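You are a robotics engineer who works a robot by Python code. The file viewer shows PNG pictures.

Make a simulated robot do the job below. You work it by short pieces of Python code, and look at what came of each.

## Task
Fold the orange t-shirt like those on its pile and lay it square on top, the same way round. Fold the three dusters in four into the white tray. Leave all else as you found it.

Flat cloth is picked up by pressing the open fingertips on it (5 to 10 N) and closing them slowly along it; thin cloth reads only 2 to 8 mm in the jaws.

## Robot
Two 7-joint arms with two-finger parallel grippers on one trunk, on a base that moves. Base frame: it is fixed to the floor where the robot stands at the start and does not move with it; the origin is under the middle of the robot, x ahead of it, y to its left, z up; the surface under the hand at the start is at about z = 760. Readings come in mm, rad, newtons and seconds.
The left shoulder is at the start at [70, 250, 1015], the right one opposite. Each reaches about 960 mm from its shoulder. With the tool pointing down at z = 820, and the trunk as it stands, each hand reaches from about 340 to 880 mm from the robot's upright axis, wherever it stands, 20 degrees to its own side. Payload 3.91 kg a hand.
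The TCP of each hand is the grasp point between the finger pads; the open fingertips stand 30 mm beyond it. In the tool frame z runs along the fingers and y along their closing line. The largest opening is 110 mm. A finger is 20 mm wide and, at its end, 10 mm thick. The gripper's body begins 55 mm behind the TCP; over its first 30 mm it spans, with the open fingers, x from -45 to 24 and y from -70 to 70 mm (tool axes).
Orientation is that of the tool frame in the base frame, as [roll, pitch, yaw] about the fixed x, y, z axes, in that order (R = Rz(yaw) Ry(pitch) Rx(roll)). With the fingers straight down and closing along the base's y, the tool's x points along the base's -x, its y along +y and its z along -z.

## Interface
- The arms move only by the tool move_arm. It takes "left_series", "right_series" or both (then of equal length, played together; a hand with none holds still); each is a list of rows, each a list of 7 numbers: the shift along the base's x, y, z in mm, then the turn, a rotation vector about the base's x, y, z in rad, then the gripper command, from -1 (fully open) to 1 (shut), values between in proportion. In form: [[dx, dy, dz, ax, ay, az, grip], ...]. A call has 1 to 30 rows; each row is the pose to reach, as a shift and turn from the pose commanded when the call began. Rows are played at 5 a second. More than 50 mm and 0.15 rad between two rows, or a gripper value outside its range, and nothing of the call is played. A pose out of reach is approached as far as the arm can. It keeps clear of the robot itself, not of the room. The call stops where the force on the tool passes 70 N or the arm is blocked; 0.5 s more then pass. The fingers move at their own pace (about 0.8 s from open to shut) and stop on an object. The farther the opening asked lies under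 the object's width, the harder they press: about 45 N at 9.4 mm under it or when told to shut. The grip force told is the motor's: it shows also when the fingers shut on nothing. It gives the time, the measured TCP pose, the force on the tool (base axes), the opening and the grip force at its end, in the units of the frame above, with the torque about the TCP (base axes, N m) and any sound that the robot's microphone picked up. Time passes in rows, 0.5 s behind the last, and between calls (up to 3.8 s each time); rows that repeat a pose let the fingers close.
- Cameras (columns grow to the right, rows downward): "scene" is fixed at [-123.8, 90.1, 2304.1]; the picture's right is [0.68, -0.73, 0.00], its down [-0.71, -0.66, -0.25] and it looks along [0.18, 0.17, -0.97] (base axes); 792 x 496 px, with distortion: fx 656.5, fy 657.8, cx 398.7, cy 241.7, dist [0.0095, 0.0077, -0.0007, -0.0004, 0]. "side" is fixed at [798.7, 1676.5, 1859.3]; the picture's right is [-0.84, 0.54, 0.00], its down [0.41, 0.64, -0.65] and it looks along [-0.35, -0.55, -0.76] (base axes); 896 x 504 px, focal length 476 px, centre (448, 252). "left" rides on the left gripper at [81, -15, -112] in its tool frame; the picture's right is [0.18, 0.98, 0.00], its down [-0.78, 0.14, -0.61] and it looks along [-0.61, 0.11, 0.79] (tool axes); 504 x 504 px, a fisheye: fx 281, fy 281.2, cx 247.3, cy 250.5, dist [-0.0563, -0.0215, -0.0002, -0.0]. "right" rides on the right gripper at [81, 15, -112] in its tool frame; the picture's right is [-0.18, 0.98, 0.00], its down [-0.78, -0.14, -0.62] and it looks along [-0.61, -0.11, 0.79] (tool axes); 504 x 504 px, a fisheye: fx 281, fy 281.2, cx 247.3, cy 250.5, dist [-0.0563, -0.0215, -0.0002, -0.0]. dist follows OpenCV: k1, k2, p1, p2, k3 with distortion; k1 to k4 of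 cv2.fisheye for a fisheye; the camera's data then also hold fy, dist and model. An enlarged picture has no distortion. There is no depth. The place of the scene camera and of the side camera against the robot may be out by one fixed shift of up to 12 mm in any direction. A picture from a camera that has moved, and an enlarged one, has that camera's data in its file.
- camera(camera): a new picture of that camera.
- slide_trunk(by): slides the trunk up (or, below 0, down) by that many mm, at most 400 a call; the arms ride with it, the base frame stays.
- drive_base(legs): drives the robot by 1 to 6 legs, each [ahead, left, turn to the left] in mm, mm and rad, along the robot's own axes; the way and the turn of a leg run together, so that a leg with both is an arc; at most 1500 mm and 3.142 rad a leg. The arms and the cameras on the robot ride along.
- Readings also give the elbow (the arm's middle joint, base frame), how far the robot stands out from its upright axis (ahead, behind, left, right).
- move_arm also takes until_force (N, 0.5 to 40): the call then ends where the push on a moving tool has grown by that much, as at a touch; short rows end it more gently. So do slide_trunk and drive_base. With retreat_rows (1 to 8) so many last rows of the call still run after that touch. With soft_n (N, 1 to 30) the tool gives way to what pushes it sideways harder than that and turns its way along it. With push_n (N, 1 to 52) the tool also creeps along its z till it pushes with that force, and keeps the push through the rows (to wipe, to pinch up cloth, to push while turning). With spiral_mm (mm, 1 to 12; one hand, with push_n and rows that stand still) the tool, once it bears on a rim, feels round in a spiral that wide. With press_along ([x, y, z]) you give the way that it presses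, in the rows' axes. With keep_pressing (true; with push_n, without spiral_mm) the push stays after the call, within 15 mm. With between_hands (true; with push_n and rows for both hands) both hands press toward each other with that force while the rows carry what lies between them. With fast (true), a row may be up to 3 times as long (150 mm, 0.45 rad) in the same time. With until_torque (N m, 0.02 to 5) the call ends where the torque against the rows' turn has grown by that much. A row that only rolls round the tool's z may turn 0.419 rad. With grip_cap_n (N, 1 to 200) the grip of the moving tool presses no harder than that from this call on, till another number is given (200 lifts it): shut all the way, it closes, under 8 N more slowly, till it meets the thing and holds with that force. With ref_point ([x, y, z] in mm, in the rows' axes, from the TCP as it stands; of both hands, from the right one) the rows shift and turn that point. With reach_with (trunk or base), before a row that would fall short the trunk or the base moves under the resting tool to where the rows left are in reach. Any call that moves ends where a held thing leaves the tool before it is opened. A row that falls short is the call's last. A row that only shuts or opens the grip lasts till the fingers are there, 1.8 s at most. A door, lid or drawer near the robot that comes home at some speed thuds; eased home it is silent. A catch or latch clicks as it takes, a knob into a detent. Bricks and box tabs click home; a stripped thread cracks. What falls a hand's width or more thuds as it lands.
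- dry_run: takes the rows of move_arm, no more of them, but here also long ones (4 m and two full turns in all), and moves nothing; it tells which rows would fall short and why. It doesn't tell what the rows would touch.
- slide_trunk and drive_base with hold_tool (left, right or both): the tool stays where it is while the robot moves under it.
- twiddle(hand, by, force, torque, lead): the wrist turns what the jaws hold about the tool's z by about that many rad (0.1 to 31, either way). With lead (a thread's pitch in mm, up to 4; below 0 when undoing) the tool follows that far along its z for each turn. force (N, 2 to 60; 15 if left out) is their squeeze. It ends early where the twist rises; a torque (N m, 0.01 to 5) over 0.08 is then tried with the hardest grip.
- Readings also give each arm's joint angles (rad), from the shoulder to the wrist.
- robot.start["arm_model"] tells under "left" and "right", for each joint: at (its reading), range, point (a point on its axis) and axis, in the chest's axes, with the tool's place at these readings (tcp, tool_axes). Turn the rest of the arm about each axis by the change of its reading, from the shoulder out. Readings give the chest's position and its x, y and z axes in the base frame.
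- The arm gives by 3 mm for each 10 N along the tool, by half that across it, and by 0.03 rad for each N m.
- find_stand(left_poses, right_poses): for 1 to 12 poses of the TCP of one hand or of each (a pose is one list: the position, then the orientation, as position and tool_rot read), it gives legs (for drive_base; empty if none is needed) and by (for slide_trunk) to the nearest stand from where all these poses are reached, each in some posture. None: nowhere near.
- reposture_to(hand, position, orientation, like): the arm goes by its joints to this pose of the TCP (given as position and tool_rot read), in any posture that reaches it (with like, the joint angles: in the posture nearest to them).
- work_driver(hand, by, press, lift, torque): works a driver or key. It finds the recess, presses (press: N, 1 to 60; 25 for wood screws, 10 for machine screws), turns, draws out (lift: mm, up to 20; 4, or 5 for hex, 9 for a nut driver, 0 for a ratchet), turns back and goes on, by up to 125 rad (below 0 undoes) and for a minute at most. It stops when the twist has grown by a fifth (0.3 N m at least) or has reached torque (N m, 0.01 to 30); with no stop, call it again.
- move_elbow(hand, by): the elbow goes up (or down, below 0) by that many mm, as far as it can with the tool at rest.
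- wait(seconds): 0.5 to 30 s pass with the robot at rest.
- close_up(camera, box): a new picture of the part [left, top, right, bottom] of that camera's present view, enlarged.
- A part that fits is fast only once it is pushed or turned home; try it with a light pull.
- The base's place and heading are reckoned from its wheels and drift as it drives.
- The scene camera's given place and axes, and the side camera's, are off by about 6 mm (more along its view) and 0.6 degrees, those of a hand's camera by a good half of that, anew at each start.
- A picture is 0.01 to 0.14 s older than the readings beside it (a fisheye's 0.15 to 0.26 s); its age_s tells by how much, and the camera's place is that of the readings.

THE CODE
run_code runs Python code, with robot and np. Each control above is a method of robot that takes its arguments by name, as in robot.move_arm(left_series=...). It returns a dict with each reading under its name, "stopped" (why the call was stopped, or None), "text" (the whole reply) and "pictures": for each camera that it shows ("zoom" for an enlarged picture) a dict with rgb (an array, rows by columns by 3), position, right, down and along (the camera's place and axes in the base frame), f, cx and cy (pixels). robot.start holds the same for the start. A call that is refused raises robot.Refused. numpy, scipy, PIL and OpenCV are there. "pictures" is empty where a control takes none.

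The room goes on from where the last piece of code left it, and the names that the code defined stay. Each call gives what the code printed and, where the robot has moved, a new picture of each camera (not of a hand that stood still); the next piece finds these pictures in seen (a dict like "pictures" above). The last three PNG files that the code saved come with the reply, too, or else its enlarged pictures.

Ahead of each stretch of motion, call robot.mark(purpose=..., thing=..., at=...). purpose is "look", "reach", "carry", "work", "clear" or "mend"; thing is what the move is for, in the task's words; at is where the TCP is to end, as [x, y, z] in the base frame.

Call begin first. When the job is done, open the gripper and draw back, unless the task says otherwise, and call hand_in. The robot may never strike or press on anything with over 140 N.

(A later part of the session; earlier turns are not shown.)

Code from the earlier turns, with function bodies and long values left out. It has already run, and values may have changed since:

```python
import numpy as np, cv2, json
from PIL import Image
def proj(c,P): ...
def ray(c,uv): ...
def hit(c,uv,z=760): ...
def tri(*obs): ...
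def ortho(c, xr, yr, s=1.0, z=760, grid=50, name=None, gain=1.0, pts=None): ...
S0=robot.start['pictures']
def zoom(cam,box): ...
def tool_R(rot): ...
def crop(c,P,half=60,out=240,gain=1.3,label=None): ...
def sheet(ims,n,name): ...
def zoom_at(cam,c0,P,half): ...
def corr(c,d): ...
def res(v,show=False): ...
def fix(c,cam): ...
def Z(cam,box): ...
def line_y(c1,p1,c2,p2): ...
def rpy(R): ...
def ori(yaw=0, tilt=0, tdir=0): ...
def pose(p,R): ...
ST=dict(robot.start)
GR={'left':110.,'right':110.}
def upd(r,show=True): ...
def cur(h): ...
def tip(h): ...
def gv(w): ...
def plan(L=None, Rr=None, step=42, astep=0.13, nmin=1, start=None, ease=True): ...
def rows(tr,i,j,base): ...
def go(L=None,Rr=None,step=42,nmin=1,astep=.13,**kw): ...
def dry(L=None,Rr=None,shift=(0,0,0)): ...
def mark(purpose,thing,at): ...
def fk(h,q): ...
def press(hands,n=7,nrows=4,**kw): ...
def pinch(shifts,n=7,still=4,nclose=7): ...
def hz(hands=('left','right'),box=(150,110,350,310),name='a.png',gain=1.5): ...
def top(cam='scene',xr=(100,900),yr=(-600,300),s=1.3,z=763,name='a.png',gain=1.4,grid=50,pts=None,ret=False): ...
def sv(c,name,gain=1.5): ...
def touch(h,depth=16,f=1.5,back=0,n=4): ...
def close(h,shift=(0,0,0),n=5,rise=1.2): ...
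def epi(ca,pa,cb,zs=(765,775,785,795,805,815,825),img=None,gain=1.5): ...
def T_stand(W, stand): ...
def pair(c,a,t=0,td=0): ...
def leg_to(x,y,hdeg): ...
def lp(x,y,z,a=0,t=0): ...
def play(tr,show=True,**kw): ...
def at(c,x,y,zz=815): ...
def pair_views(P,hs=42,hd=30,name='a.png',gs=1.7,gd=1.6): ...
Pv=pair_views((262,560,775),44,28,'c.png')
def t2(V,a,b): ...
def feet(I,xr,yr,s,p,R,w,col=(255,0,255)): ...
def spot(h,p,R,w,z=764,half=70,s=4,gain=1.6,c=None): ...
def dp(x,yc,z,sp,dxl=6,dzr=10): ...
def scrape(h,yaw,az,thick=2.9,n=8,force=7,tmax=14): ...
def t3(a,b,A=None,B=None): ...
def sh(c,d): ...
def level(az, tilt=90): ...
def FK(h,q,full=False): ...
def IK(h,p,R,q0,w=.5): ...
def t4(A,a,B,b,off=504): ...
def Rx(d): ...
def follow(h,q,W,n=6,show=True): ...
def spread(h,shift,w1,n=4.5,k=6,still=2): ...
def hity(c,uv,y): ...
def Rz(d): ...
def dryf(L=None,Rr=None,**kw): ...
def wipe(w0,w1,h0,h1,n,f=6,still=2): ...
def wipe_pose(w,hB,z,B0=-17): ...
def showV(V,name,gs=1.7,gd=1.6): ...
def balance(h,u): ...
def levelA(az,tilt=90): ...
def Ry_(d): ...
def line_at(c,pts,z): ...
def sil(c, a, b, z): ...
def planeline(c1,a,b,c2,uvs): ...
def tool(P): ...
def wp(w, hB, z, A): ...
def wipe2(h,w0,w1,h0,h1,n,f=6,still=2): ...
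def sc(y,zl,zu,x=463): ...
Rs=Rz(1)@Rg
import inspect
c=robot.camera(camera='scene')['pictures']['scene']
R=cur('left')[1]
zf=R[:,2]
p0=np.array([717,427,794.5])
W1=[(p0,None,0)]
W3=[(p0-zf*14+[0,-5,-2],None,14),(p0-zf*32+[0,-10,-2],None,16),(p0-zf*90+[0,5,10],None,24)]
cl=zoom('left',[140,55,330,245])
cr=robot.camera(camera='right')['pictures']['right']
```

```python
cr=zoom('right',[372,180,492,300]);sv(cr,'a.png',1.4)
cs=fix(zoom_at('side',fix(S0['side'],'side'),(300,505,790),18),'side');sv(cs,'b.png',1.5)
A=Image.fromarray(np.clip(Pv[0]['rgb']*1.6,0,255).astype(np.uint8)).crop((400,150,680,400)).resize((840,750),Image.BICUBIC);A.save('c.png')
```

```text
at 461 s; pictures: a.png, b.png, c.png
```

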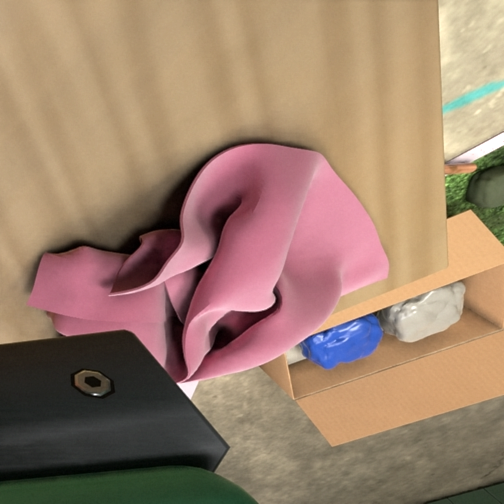

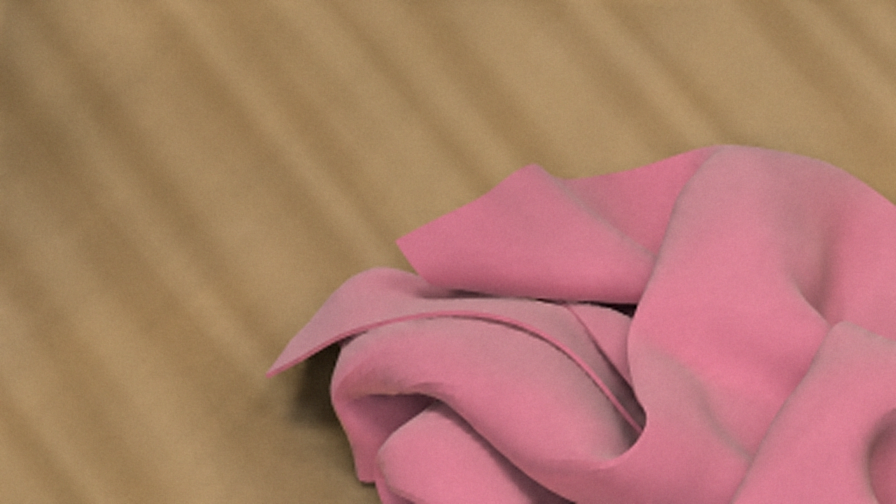

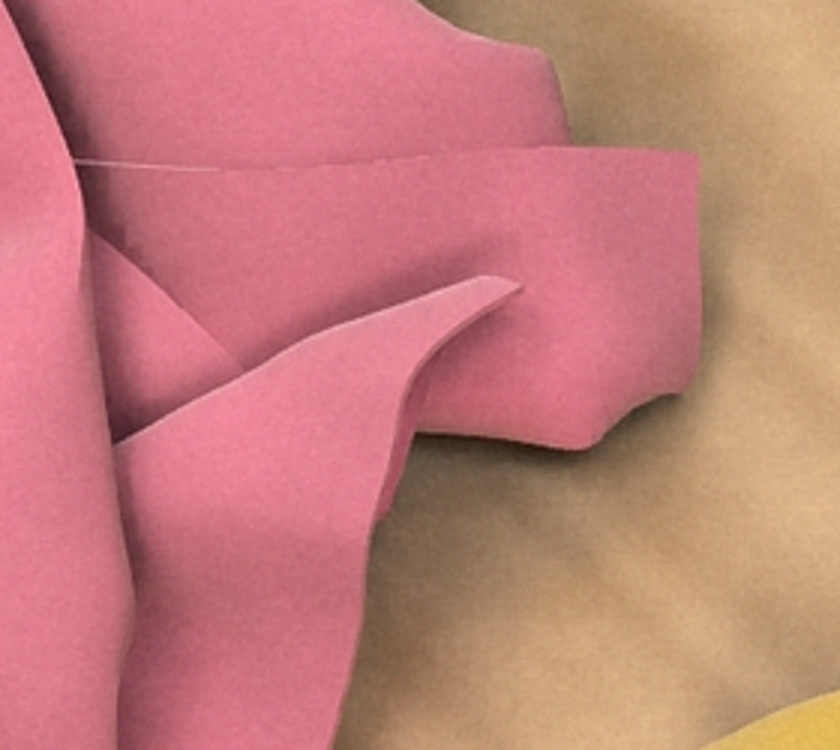

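```python
def T3(*obs):
    p,e=tri(*obs);return p.round(1),np.round(e,1)
print('P2',T3((Pv[0],(574,245.3)),(cs,(398,240))),T3((cs,(398,240)),(cr,(110,294))),T3((Pv[0],(574,245.3)),(cr,(110,294))))
def match(ca,pa,cb,poly):
    poly=np.array(poly,float);best=None
    for a,b in zip(poly[:-1],poly[1:]):
        for t in np.linspace(0,1,25):
            q=a+(b-a)*t;p,e=tri((ca,pa),(cb,q))
            if best is None or e[0]<best[1]:best=(p.round(1),round(e[0],2),q.round())
    return best
cp=lambda u,v:(400+u/3,150+v/3)
topS=[(398,240),(470,203),(515,172),(532,165),(562,181),(620,172),(700,150)]
for q in [cp(490,305),cp(445,338),cp(412,375),cp(395,430),cp(378,510)]:print('top',match(Pv[0],q,cs,topS))
lowS=[(398,240),(415,268),(432,285),(480,293),(560,301),(640,302)]
for q in [cp(487,275),cp(420,298),cp(330,328),cp(250,370),cp(120,442)]:print('low',match(Pv[0],q,cs,lowS))
topR=[(110,294),(140,289),(160,275),(180,245),(180,215),(195,180),(225,152),(260,143)]
for q in topS[1:6]:print('topR',match(cs,q,cr,topR))
print('P3',T3((Pv[0],cp(698,153)),(cs,(268,375))),T3((cs,(268,375)),(cr,(28,305))))
```

```text
P2 (array([311.6, 499. , 798.6]), array([1.1, 1.1])) (array([309.2, 494.7, 795.7]), array([1.8, 1.8])) (array([309.3, 499.3, 794.3]), array([2.6, 2.6]))
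top (array([304.3, 500.1, 801.5]), 0.15, array([431., 223.]))
top (array([296. , 500.9, 802.9]), 0.11, array([461., 208.]))
top (array([288. , 500.1, 804.3]), 0.1, array([489., 190.]))
top (array([280.9, 496.5, 802.6]), 0.07, array([508., 177.]))
top (array([271.4, 491.1, 798.1]), 0.05, array([533., 166.]))
low (array([310.4, 506.3, 791.4]), 0.04, array([425., 278.]))
low (array([302.1, 512.1, 787.5]), 0.11, array([468., 291.]))
low (array([290.5, 519. , 785.1]), 0.11, array([523., 297.]))
low (array([278.7, 523.9, 781.8]), 0.15, array([577., 301.]))
low (array([261.2, 529.9, 777.6]), 3.12, array([640., 302.]))
topR (array([291.9, 497.2, 800. ]), 0.05, array([143., 287.]))
topR (array([276.4, 491. , 798.3]), 0.07, array([168., 264.]))
topR (array([270.4, 488.3, 795.9]), 0.09, array([175., 252.]))
topR (array([262.4, 487.7, 786.9]), 0.03, array([180., 235.]))
topR (array([239.3, 472.8, 769.1]), 0.1, array([198., 178.]))
P3 (array([351.2, 500.7, 775.7]), array([1., 1.])) (array([349.1, 496.8, 772.7]), array([1.5, 1.5]))
at 461 s; pictures: none, as the robot has not moved
```

```python
print(ST['right_joint angles'],ST['left_elbow'],ST['right_elbow'])
print([ (j['range']) for j in robot.start['arm_model']['right']['joints']] if 'joints' in robot.start['arm_model']['right'] else robot.start['arm_model']['right'].keys())
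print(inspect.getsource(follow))
Rp=ori(186,50,96);d=Rp[:,2];print(Rp.round(2))
G=np.array([284,508,788.])
WR=[((350,340,880),ori(125,25,96),26),(G-d*60,Rp,22),(G,Rp,22)]
dryf(None,WR)
WL=[((660,385,930),Rx(80)@Rs,28),((600,360,940),ori(130,50,-85),28),((560,340,935),levelA(-90),28)]
dryf(WL,None)
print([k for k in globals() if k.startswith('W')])
```

```text
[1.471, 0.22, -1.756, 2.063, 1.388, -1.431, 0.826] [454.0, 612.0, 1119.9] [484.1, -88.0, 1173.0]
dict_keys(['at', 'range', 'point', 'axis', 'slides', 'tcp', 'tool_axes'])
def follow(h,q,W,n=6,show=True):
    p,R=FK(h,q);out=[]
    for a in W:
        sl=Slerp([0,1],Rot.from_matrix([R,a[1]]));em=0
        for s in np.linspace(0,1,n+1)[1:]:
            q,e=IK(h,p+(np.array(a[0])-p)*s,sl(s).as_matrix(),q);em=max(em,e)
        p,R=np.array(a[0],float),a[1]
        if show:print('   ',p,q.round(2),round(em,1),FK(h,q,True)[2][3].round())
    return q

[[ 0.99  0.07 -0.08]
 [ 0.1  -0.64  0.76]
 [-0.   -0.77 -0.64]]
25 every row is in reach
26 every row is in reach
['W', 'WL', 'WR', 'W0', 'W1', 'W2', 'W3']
at 461 s; pictures: scene, side
```

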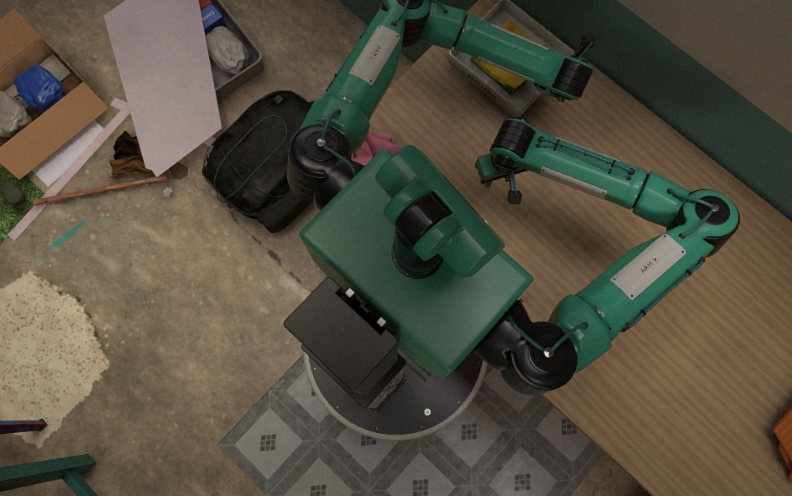

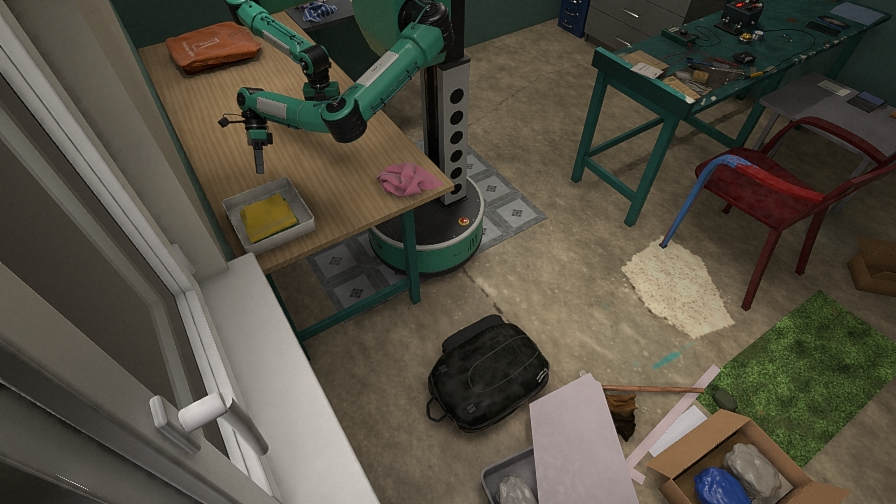

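```python
WR=[((345,350,875),ori(128,26,96),26),(G-d*48,Rp,22)]
follow('right',np.array(ST['right_joint angles']),WR+[(G,Rp)])
if dryf(None,WR):
    mark('reach','pink duster',G)
    go(None,WR,astep=.14)
    cr=zoom('right',[170,100,340,270]);sv(cr,'a.png',1.4)
    cs=fix(zoom_at('side',fix(S0['side'],'side'),(295,490,800),22),'side');sv(cs,'b.png',1.5)
```

```text
[345. 350. 875.] [ 1.44  0.2  -1.89  2.13  1.1  -0.93 -0.17] 0.0 [ 485.  -83. 1156.]
    [287.84352552 471.43129737 818.85380526] [ 1.27 -0.01 -2.08  1.95  0.37 -0.53 -0.64] 0.0 [ 4.720e+02 -1.000e+00  1.088e+03]
    [284. 508. 788.] [ 1.21 -0.09 -2.1   1.81  0.36 -0.5  -0.65] 0.0 [ 460.   34. 1064.]
23 every row is in reach
t 466.0 stopped None
  left tip [689.1 390.1 878.9] F [-0.1  0.1 -0.2] open 23.8 gf 0.1 q [ 1.32  0.38 -1.61  1.53 -2.31  1.76  1.06]
  right tip [287.  471.9 818.2] F [ 1.9 -1.1  0.6] open 22.3 gf 0.1 q [ 1.25  0.   -2.07  1.96  0.38 -0.55 -0.66]
   right joints allow a turn about the tool's z of: [4.538, -3.665]
at 466 s; pictures: scene, right, side, a.png, b.png
```

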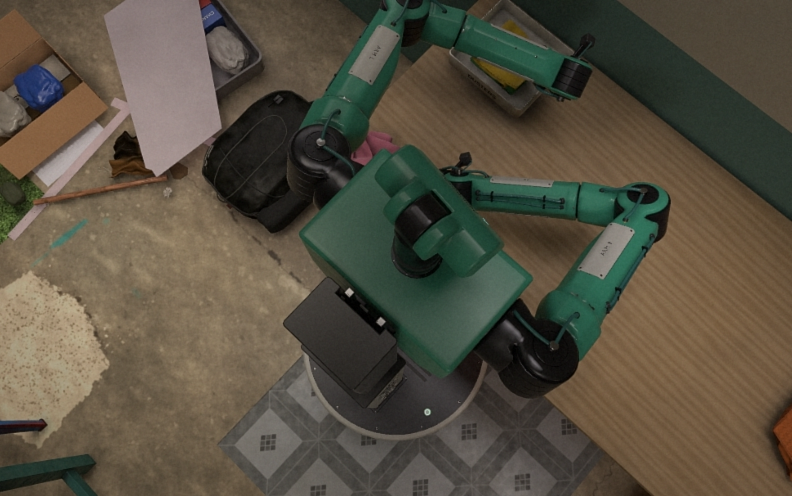

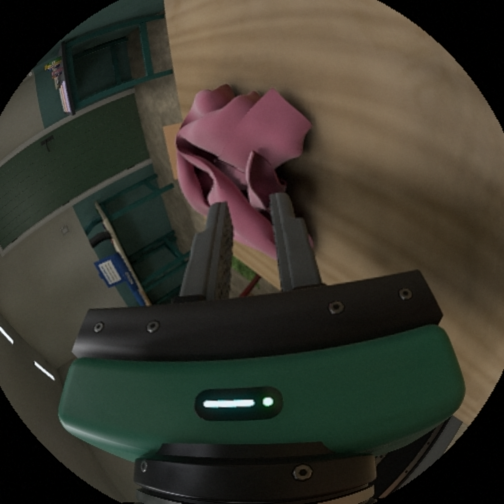

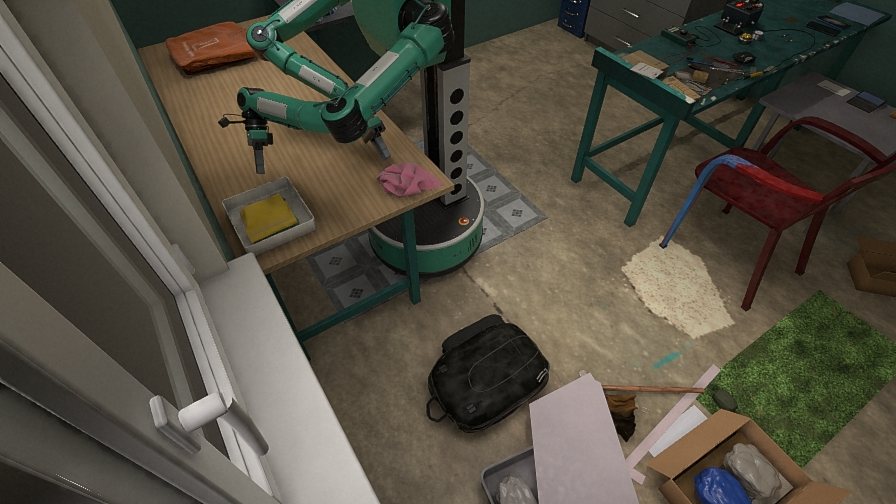

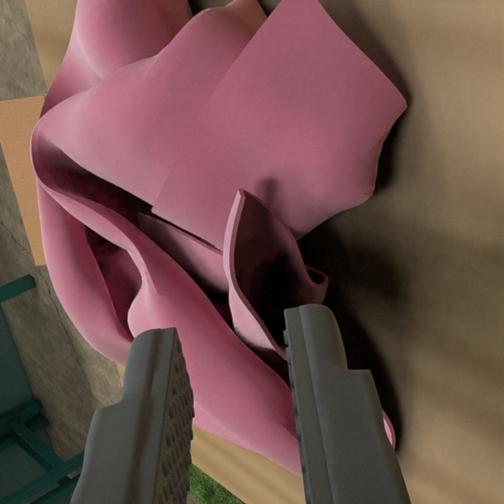

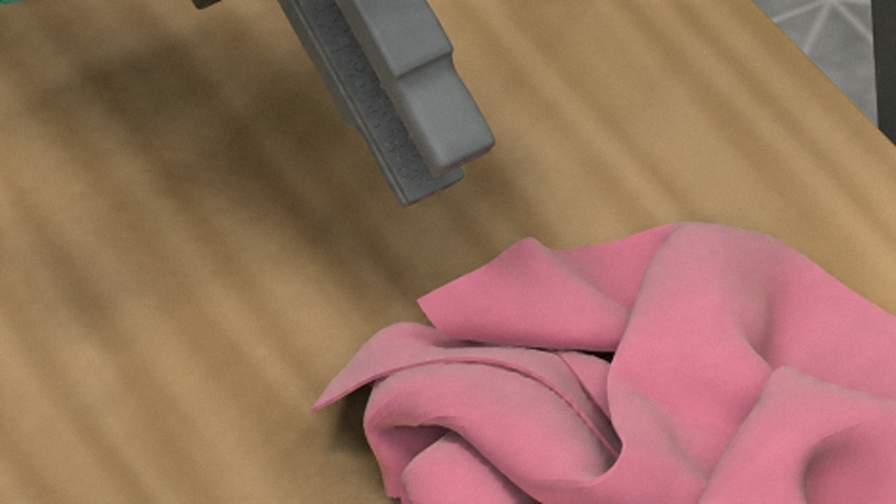

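```python
p,R=cur('right');tp=tip('right')
TF=lambda q:(R.T@(np.array(q)-tp)).round(1)
for n,a,b in [('lowfinger',(285,310),(404,206)),('upfinger',(175,328),(438,175)),('P2',(243,190),(417,300))]:
    q,e=T3((cr,a),(cs,b));print(n,q,e,TF(q))
topR=[(243,190),(232,215),(227,250),(230,275),(245,305),(265,332),(283,355)]
for q in [(450,285),(480,268),(505,252),(530,238),(552,250)]:
    m=match(cs,q,cr,topR);print(m,TF(m[0]))
for q in [(311.6,499,798.6),(296,500.9,802.9),(288,500.1,804.3),(280.9,496.5,802.6),(302.1,512.1,787.5),(290.5,519,785.1),(278.7,523.9,781.8)]:print(q,TF(np.array(q)+[-2,-4,-2]),proj(cr,np.array(q)+[-2,-4,-2]).round())
```

```text
lowfinger [297.3 463.5 804.8] [1.5 1.5] [ 9.3 16.3  1.4]
upfinger [293.5 480.3 824.4] [0.2 0.2] [ 7.3 -9.7  1.8]
P2 [310.9 491.2 791.7] [1. 1.] [25.7  9.5 29.8]
(array([300.1, 493.9, 795.3]), 0.05, array([229., 238.])) [15.3  4.3 30.4]
(array([289.2, 493. , 796.3]), 0.04, array([232., 280.])) [ 4.3  3.4 30. ]
(array([278.3, 488.1, 794. ]), 0.0, array([255., 318.])) [-7.   7.5 28.6]
(array([267. , 482.2, 790.2]), 0.05, array([283., 355.])) [-18.9  13.4  27.4]
(array([262.4, 486.7, 786.2]), 0.36, array([283., 355.])) [-23.   13.3  33.8]
(311.6, 499, 798.6) [24.8  3.3 29.7] [217. 203.]
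(296, 500.9, 802.9) [ 9.5 -2.3 29.6] [207. 266.]
(288, 500.1, 804.3) [ 1.5 -3.4 28.7] [209. 296.]
(280.9, 496.5, 802.6) [-6.  -0.3 27.6] [226. 321.]
(302.1, 512.1, 787.5) [16.7  2.7 47.5] [222. 211.]
(290.5, 519, 785.1) [ 5.9 -0.7 55.3] [217. 240.]
(278.7, 523.9, 781.8) [-5.3 -2.1 62. ] [220. 268.]
at 466 s; pictures: none, as the robot has not moved
```

```python
G=tp+R@np.array([3.5,1,49]);print(G)
mark('reach','pink duster',G)
go(None,[(tp+R@np.array([3,1,22]),None,16),(G,None,16)],step=14)
cr=zoom('right',[170,120,340,290]);sv(cr,'a.png',1.5)
cs=fix(zoom_at('side',fix(S0['side'],'side'),(295,500,800),20),'side');sv(cs,'b.png',1.5)
```

```text
[286.71939511 508.91628031 785.83688969]
t 467.2 stopped None
  left tip [689.1 390.2 878.9] F [ 0.1  0.  -0.1] open 23.8 gf 0.0 q [ 1.32  0.38 -1.61  1.53 -2.31  1.76  1.06]
  right tip [286.6 508.6 785.9] F [ 1.6 -1.   1. ] open 15.5 gf 0.1 q [ 1.19 -0.08 -2.09  1.81  0.37 -0.51 -0.68]
   right joints allow a turn about the tool's z of: [4.014, -3.491]
at 467 s; pictures: scene, right, side, a.png, b.png
```

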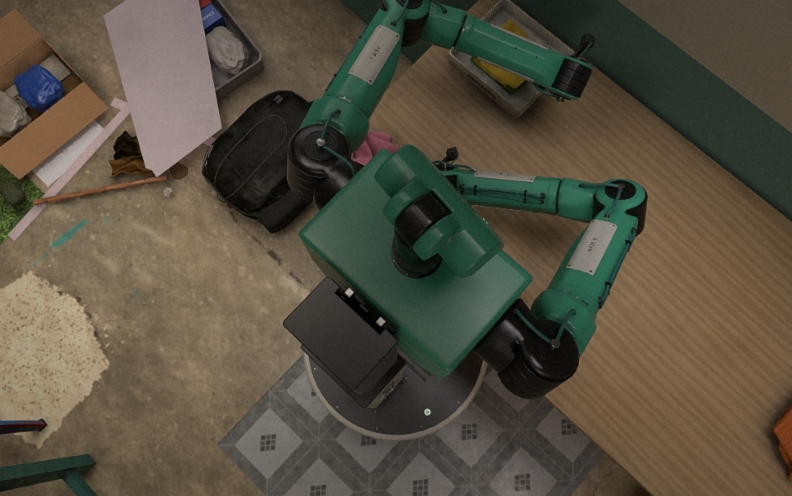

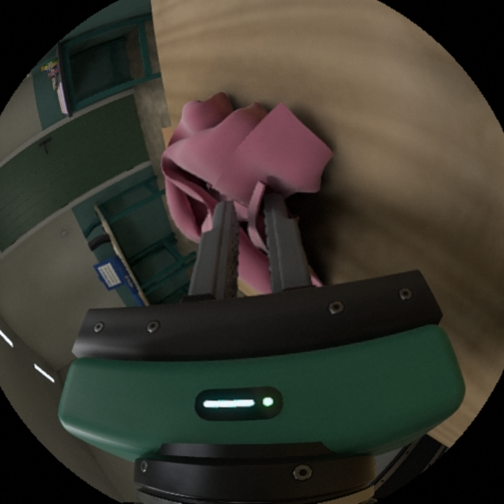

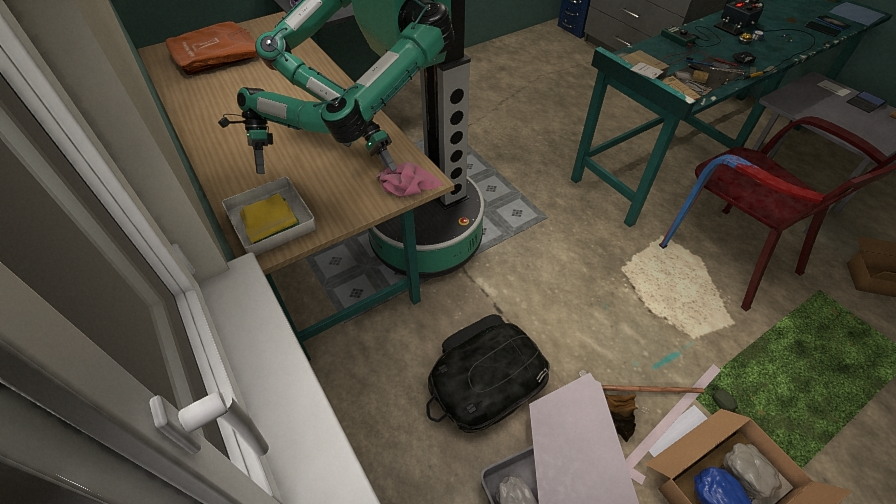

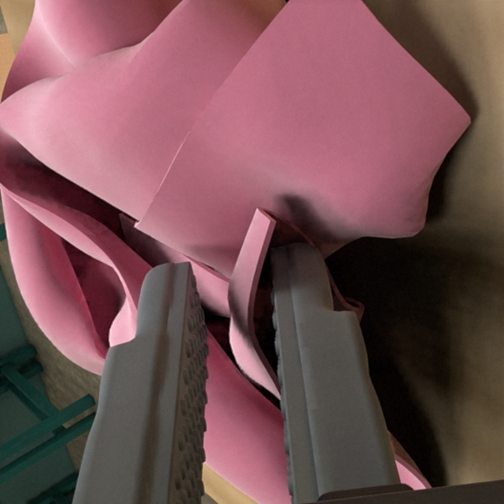

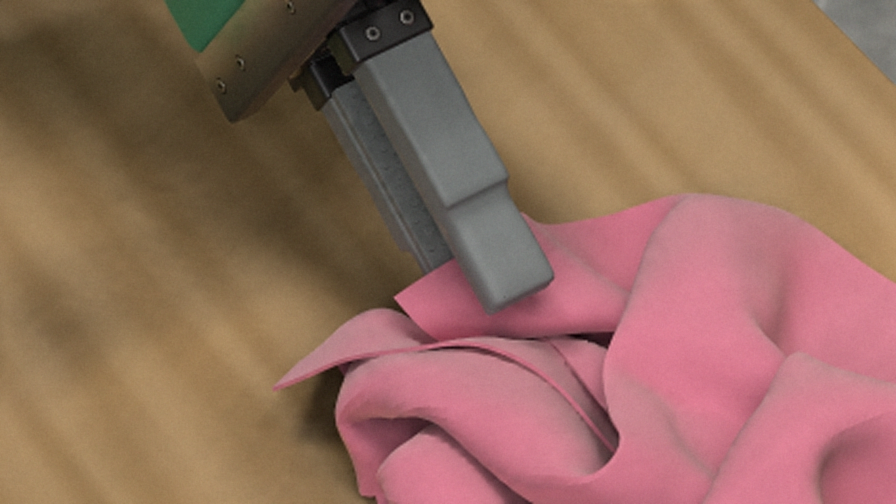

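```python
r=close('right',n=2,rise=0)
cr=zoom('right',[190,140,320,270]);sv(cr,'a.png',1.5)
WR=[((305,480,860),ori(180,42,96),0),((375,375,1000),ori(150,25,90),0),((470,255,1115),ori(115,8,90),0),((560,170,1168),ori(90),0)]
WL=[((685,392,895),Rx(112)@Rs,25),((665,390,930),Rx(80)@Rs,28),((615,375,945),ori(130,50,-85),28),((570,350,940),levelA(-90),28)]
follow('left',np.array(ST['left_joint angles']),WL);follow('right',np.array(ST['right_joint angles']),WR)
dryf(WL,WR)
```

```text
t 468.7 stopped None
  left tip [689.1 390.2 878.9] F [ 0.1  0.  -0.3] open 23.8 gf 0.0 q [ 1.32  0.38 -1.61  1.53 -2.31  1.76  1.06]
  right tip [287.3 509.2 785.8] F [ 1.9 -0.9  0.6] open 1.8 gf 45.1 q [ 1.19 -0.08 -2.09  1.81  0.37 -0.51 -0.68]
   right joints allow a turn about the tool's z of: [4.014, -3.491]
    [685. 392. 895.] [ 1.31  0.46 -1.54  1.6  -2.26  1.69  1.06] 0.0 [ 444.  640. 1123.]
    [665. 390. 930.] [ 1.2   0.72 -1.28  1.78 -2.01  1.35  1.05] 0.0 [ 383.  728. 1108.]
    [615. 375. 945.] [ 0.93  0.87 -1.03  1.73 -1.3   1.04 -0.3 ] 0.0 [ 312.  774. 1064.]
    [570. 350. 940.] [ 0.42  0.69 -0.59  1.61 -0.8   1.1  -1.52] 0.0 [233. 725. 936.]
    [305. 480. 860.] [ 1.47 -0.09 -2.04  1.95  0.72 -0.59 -0.63] 0.0 [ 486.   35. 1166.]
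    [ 375.  375. 1000.] [ 1.84  0.13 -1.84  2.11  1.49 -0.84 -0.58] 0.0 [ 479.  -53. 1318.]
    [ 470.  255. 1115.] [ 2.06  0.35 -1.77  1.95  2.   -1.25 -0.49] 0.0 [ 434. -140. 1391.]
    [ 560.  170. 1168.] [ 2.15  0.42 -1.86  1.72  2.08 -1.47 -0.37] 0.0 [ 409. -167. 1415.]
28 every row is in reach
at 469 s; pictures: scene, right, side, a.png
```

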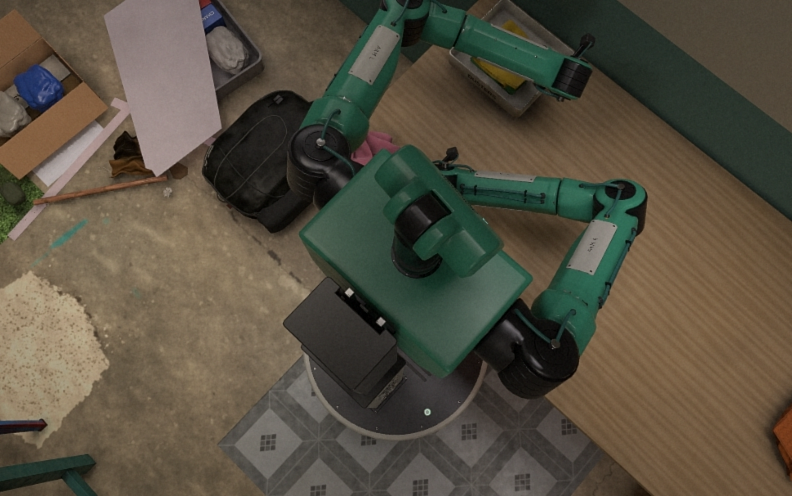

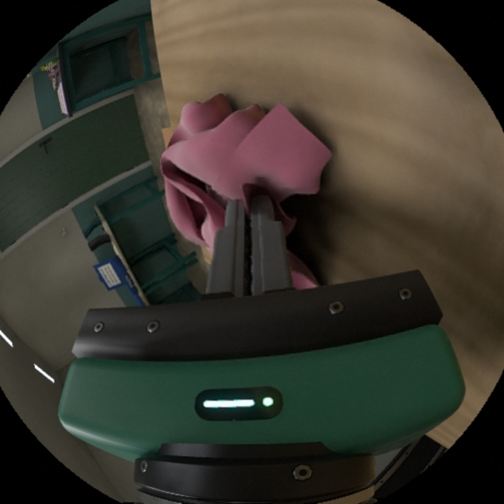

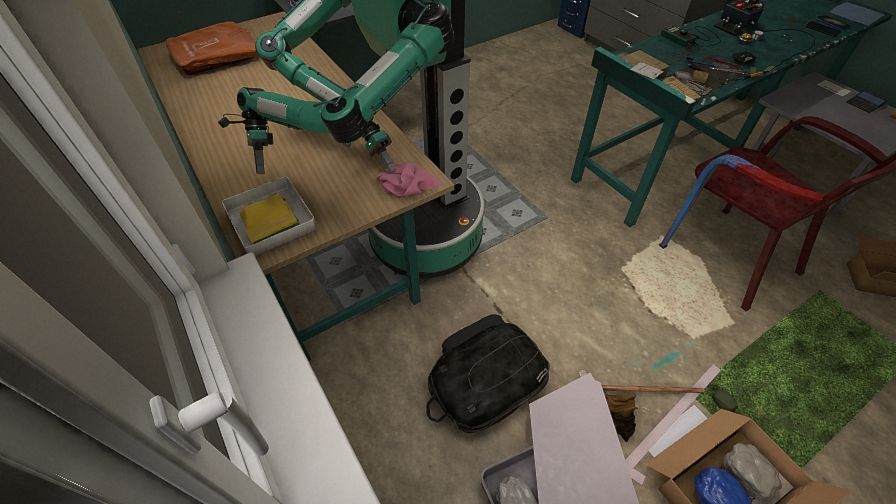

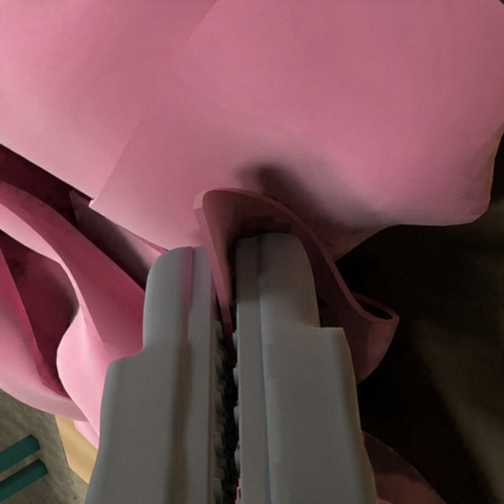

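```python
mark('carry','pink duster',WR[-1][0])
go(WL,WR,step=36)
V=pair_views((560,180,970),hs=110,hd=85,name='a.png')
cl=zoom('left',[130,20,380,270]);sv(cl,'b.png',1.4)
```

```text
t 474.9 stopped None
  left tip [570.1 349.  940.6] F [ 0.  -0.2  0.4] open 27.7 gf 0.1 q [ 0.44  0.72 -0.64  1.63 -0.76  1.07 -1.54]
  right tip [ 560.2  169.3 1167.8] F [-0.1  1.4  0.2] open 1.8 gf 44.9 q [ 2.19  0.42 -1.91  1.73  2.12 -1.44 -0.39]
   left joints allow a turn about the tool's z of: [1.745, -5.585] | right joints allow a turn about the tool's z of: [3.84, -2.618]
at 476 s; pictures: scene, right, left, side, a.png, b.png
```

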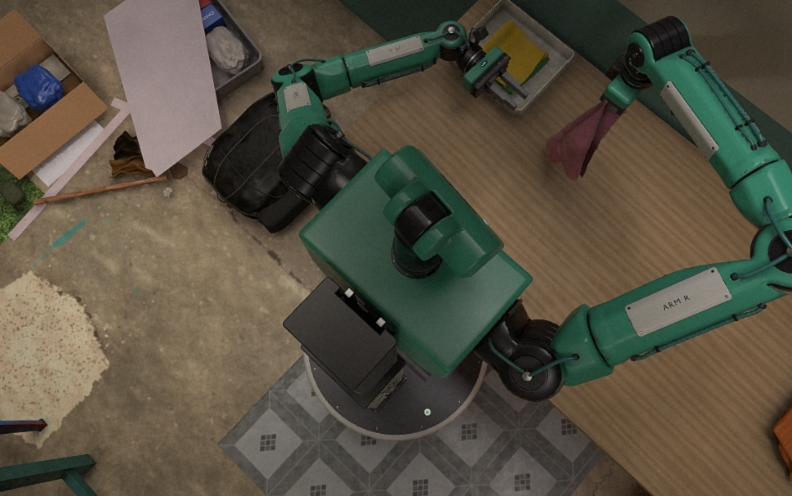

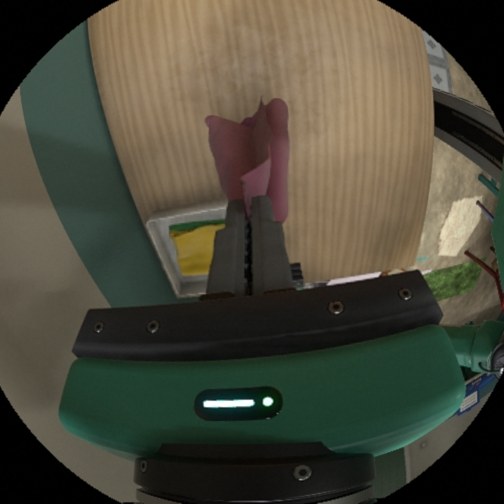

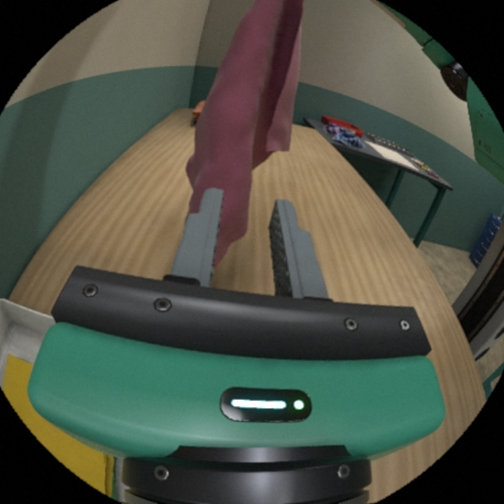

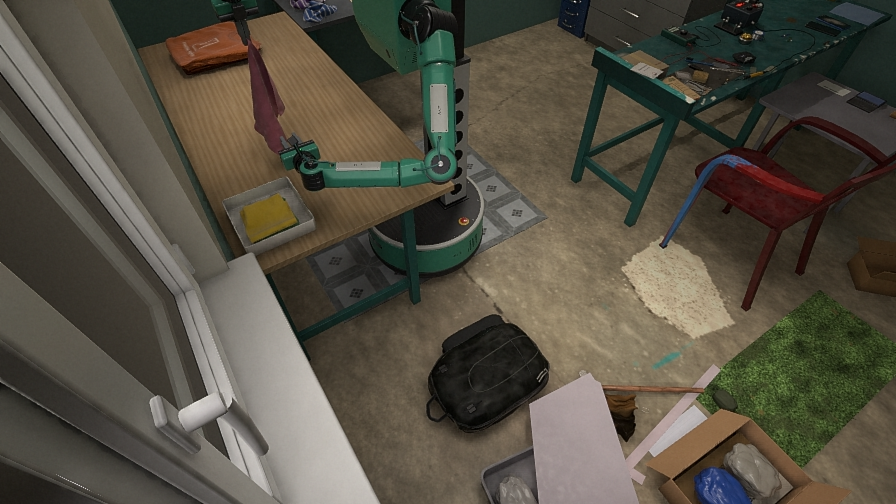

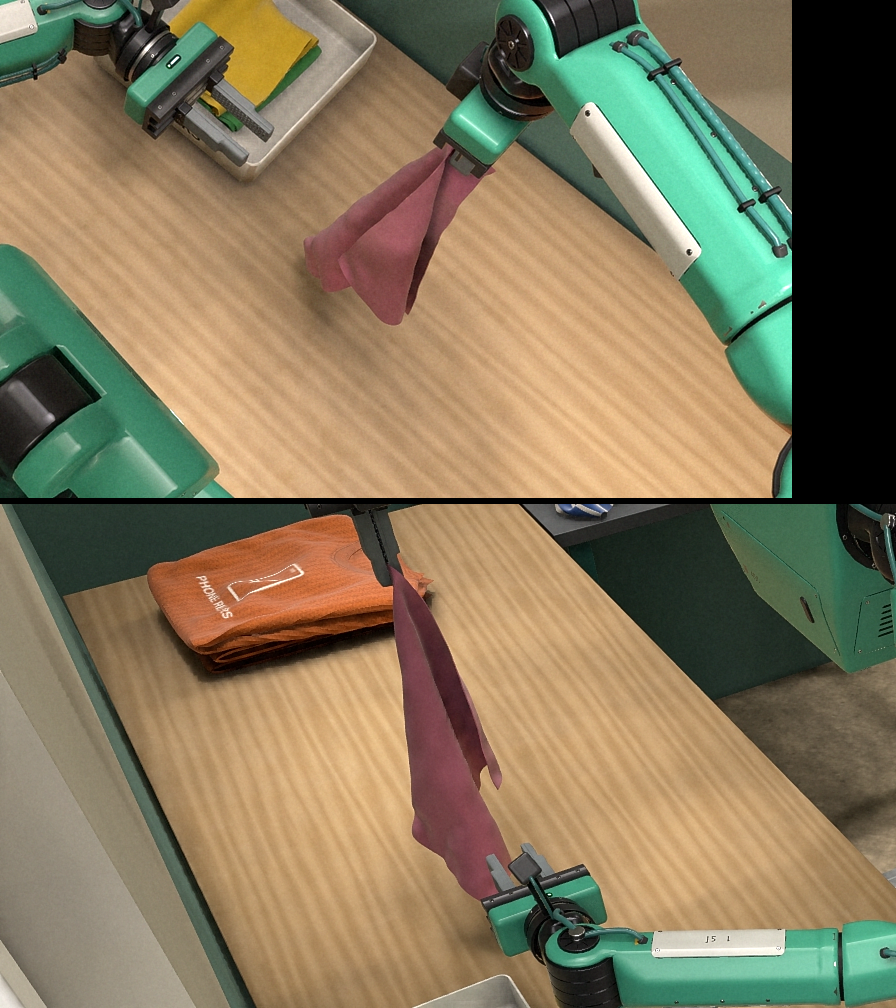

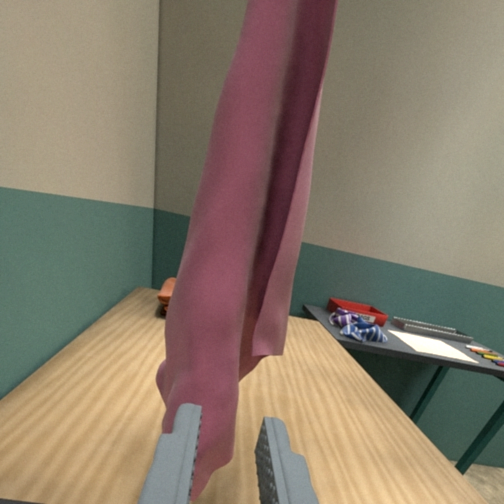

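```python
V=pair_views((555,170,1000),hs=48,hd=62,name='a.png',gs=2.2,gd=2.2)
cr=zoom('right',[185,80,325,220]);sv(cr,'b.png',2.0)
c1=zoom('left',[180,0,330,150]);c2=zoom('left',[170,110,320,260])
sheet([Image.fromarray(np.clip(c['rgb']*2.0,0,255).astype(np.uint8)) for c in(c1,c2)],1,'c.png')
```

```text
at 479 s; pictures: a.png, b.png, c.png
```

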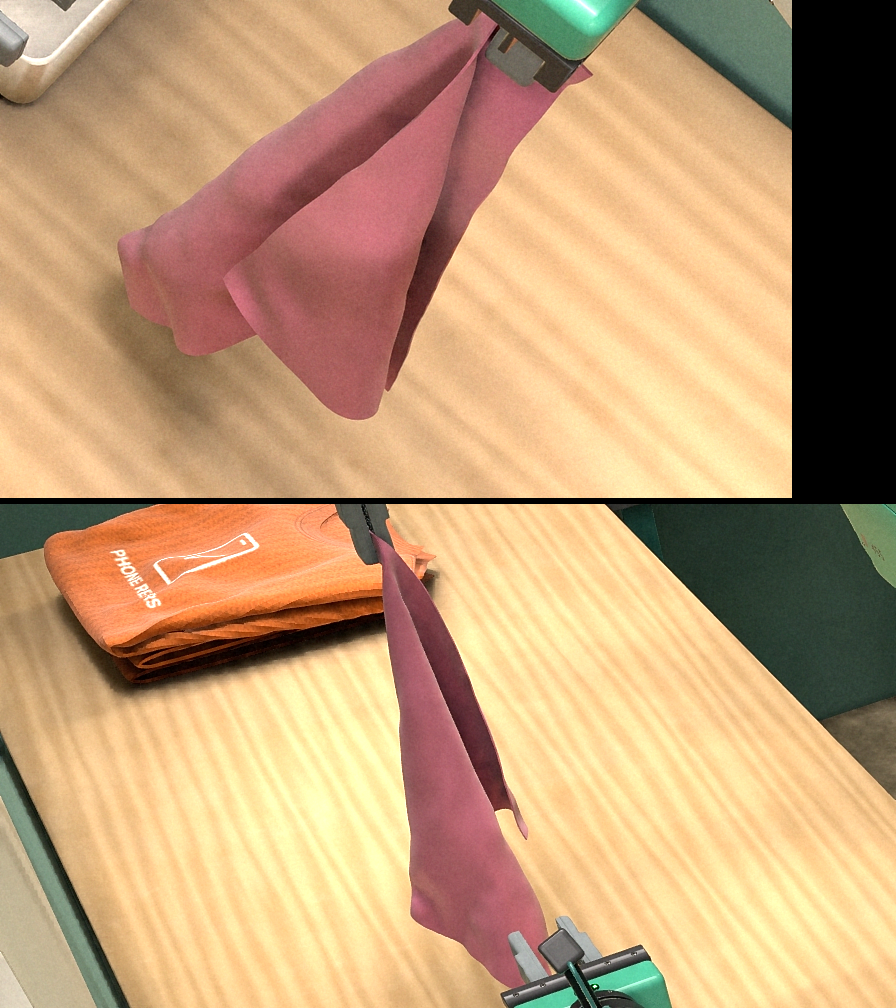

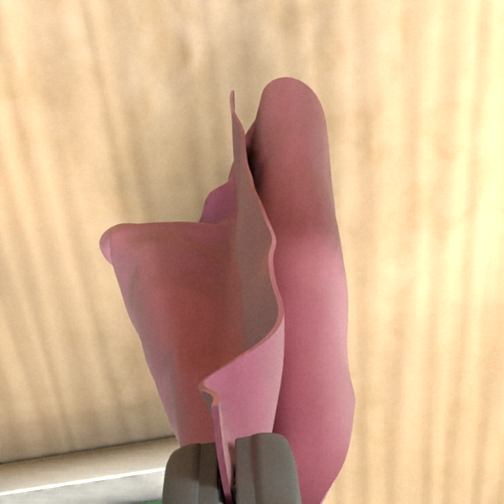

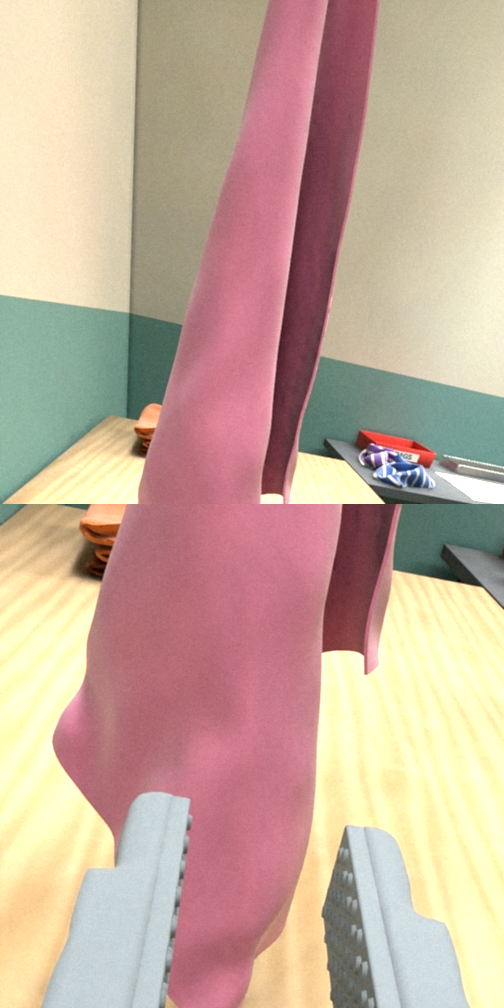

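```python
print('P1',t2(V,(225,275),(526,838)),t4(c2,(367,168),V[1],(526,838)),T3((c2,(367,168)),(V[0],(225,275))))
W_=pair_views((530,170,915),hs=26,hd=20,name='a.png',gs=2.0,gd=2.2)
c3=zoom('left',[240,85,320,165]);sv(c3,'b.png',2.0)
```

```text
P1 (array([525.4, 221.2, 941.7]), 0.2) (array([532.6, 227.7, 946.2]), 5.6) (array([531.5, 220. , 941.3]), array([5.8, 5.8]))
at 479 s; pictures: a.png, b.png
```

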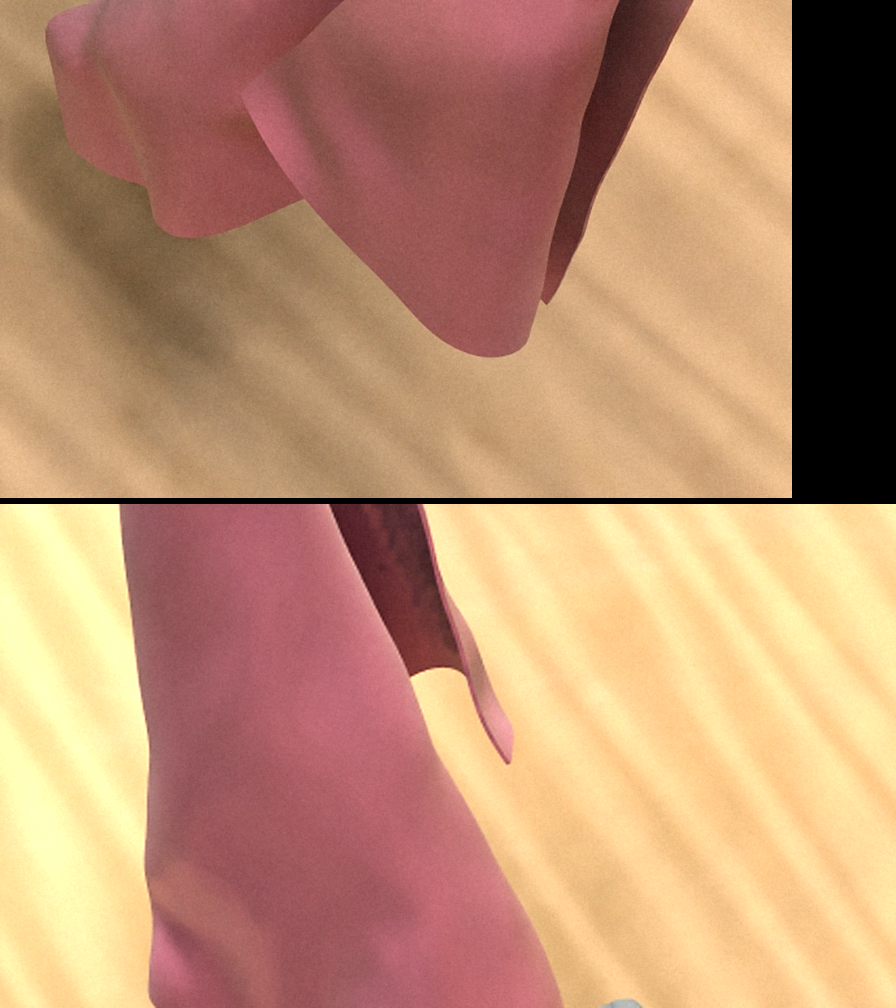

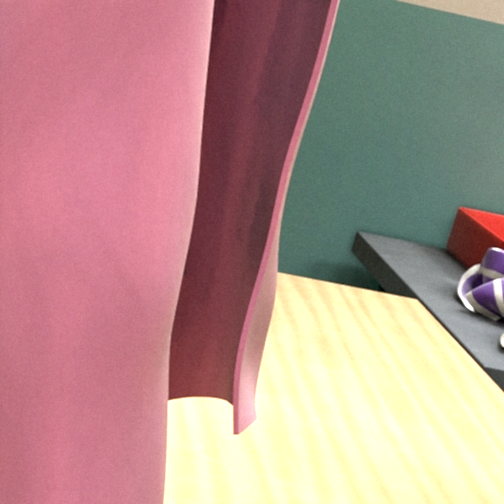

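```python
def hitx(c,uv,x):
    d=ray(c,uv);t=(x-c['position'][0])/d[0];return c['position']+t*d
edgeS=[(508,260),(490,222),(474,185),(463,145),(445,100),(428,40),(420,0)]
for q in [(243,94),(265,70),(300,42),(345,3)]:print(match(W_[0],q,W_[1],edgeS))
edgeS2=[(526,334),(512,302),(497,255),(480,205),(462,160),(440,112),(415,70)]
for q in [(260,243),(300,205),(340,175),(380,140)]:print(match(V[0],q,V[1],edgeS2))
for q,y in [((236,434),218),((238,360),217),((258,280),216),((283,180),214),((320,70),212)]:print(hity(c3,q,y).round(1))
for q in [(168,400),(178,290),(198,180)]:print('body',hity(c3,q,215).round(1),hity(c3,q,195).round(1),hity(c3,q,235).round(1))
print(c3['position'])
for q in [(270,150),(310,205),(370,268),(430,325),(490,356)]:print('bottom',hitx(W_[0],q,523).round(1))
```

```text
(array([525.3, 220.7, 939.5]), 0.5, array([508., 260.]))
(array([527.1, 219.9, 951.4]), 0.02, array([490., 222.]))
(array([527.3, 216.3, 973.7]), 0.03, array([462., 141.]))
(array([ 526.8,  212.3, 1003.4]), 0.03, array([426.,  32.]))
(array([527.9, 216.2, 980.6]), 0.06, array([508., 290.]))
(array([ 527.3,  210.2, 1030.9]), 0.12, array([488., 230.]))
(array([ 528.1,  203.3, 1069.8]), 0.08, array([470., 181.]))
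(array([ 531.1,  198.2, 1105.1]), 0.12, array([451., 136.]))
[536.7 218.  942.6]
[539.9 217.  957. ]
[539.7 216.  972.2]
[539.3 214.  989.8]
[ 537.2  212.  1008. ]
body [552.1 215.  946.1] [549.7 195.  940.6] [554.6 235.  951.5]
body [554.9 215.  967.4] [552.7 195.  963.5] [557.1 235.  971.2]
body [555.5 215.  987. ] [553.4 195.  984.5] [557.7 235.  989.5]
[ 585.6  492.7 1021.4]
bottom [523.  208.2 929.5]
bottom [523.  193.3 920.6]
bottom [523.  173.3 915.3]
bottom [523.  154.1 912.4]
bottom [523.  138.7 920.4]
at 479 s; pictures: none, as the robot has not moved
```

```python
Rl=levelA(-91,84)
W=[((540,275,972),Rl,22),((534.5,228,971.5),Rl,22),((534,191,967.5),Rl,22)]
if dryf(W,None,step=22):
    mark('reach','pink duster',W[-1][0])
    go(W,None,step=22)
    cl=zoom('left',[175,110,325,260]);sv(cl,'b.png',1.8)
    W_=pair_views((530,200,965),hs=26,hd=20,name='a.png',gs=2.0,gd=2.0)
```

```text
9 every row is in reach
t 482.1 stopped None
  left tip [534.2 192.1 967.5] F [ 0.1 -0.1  0.6] open 21.6 gf 0.1 q [ 0.62  0.59 -0.91  1.82 -1.08  0.74 -1.2 ]
  right tip [ 560.3  169.1 1168. ] F [-0.4  1.1 -0.1] open 1.8 gf 45.7 q [ 2.19  0.42 -1.91  1.73  2.12 -1.44 -0.39]
   left joints allow a turn about the tool's z of: [1.92, -5.76]
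at 483 s; pictures: scene, left, side, b.png, a.png
```

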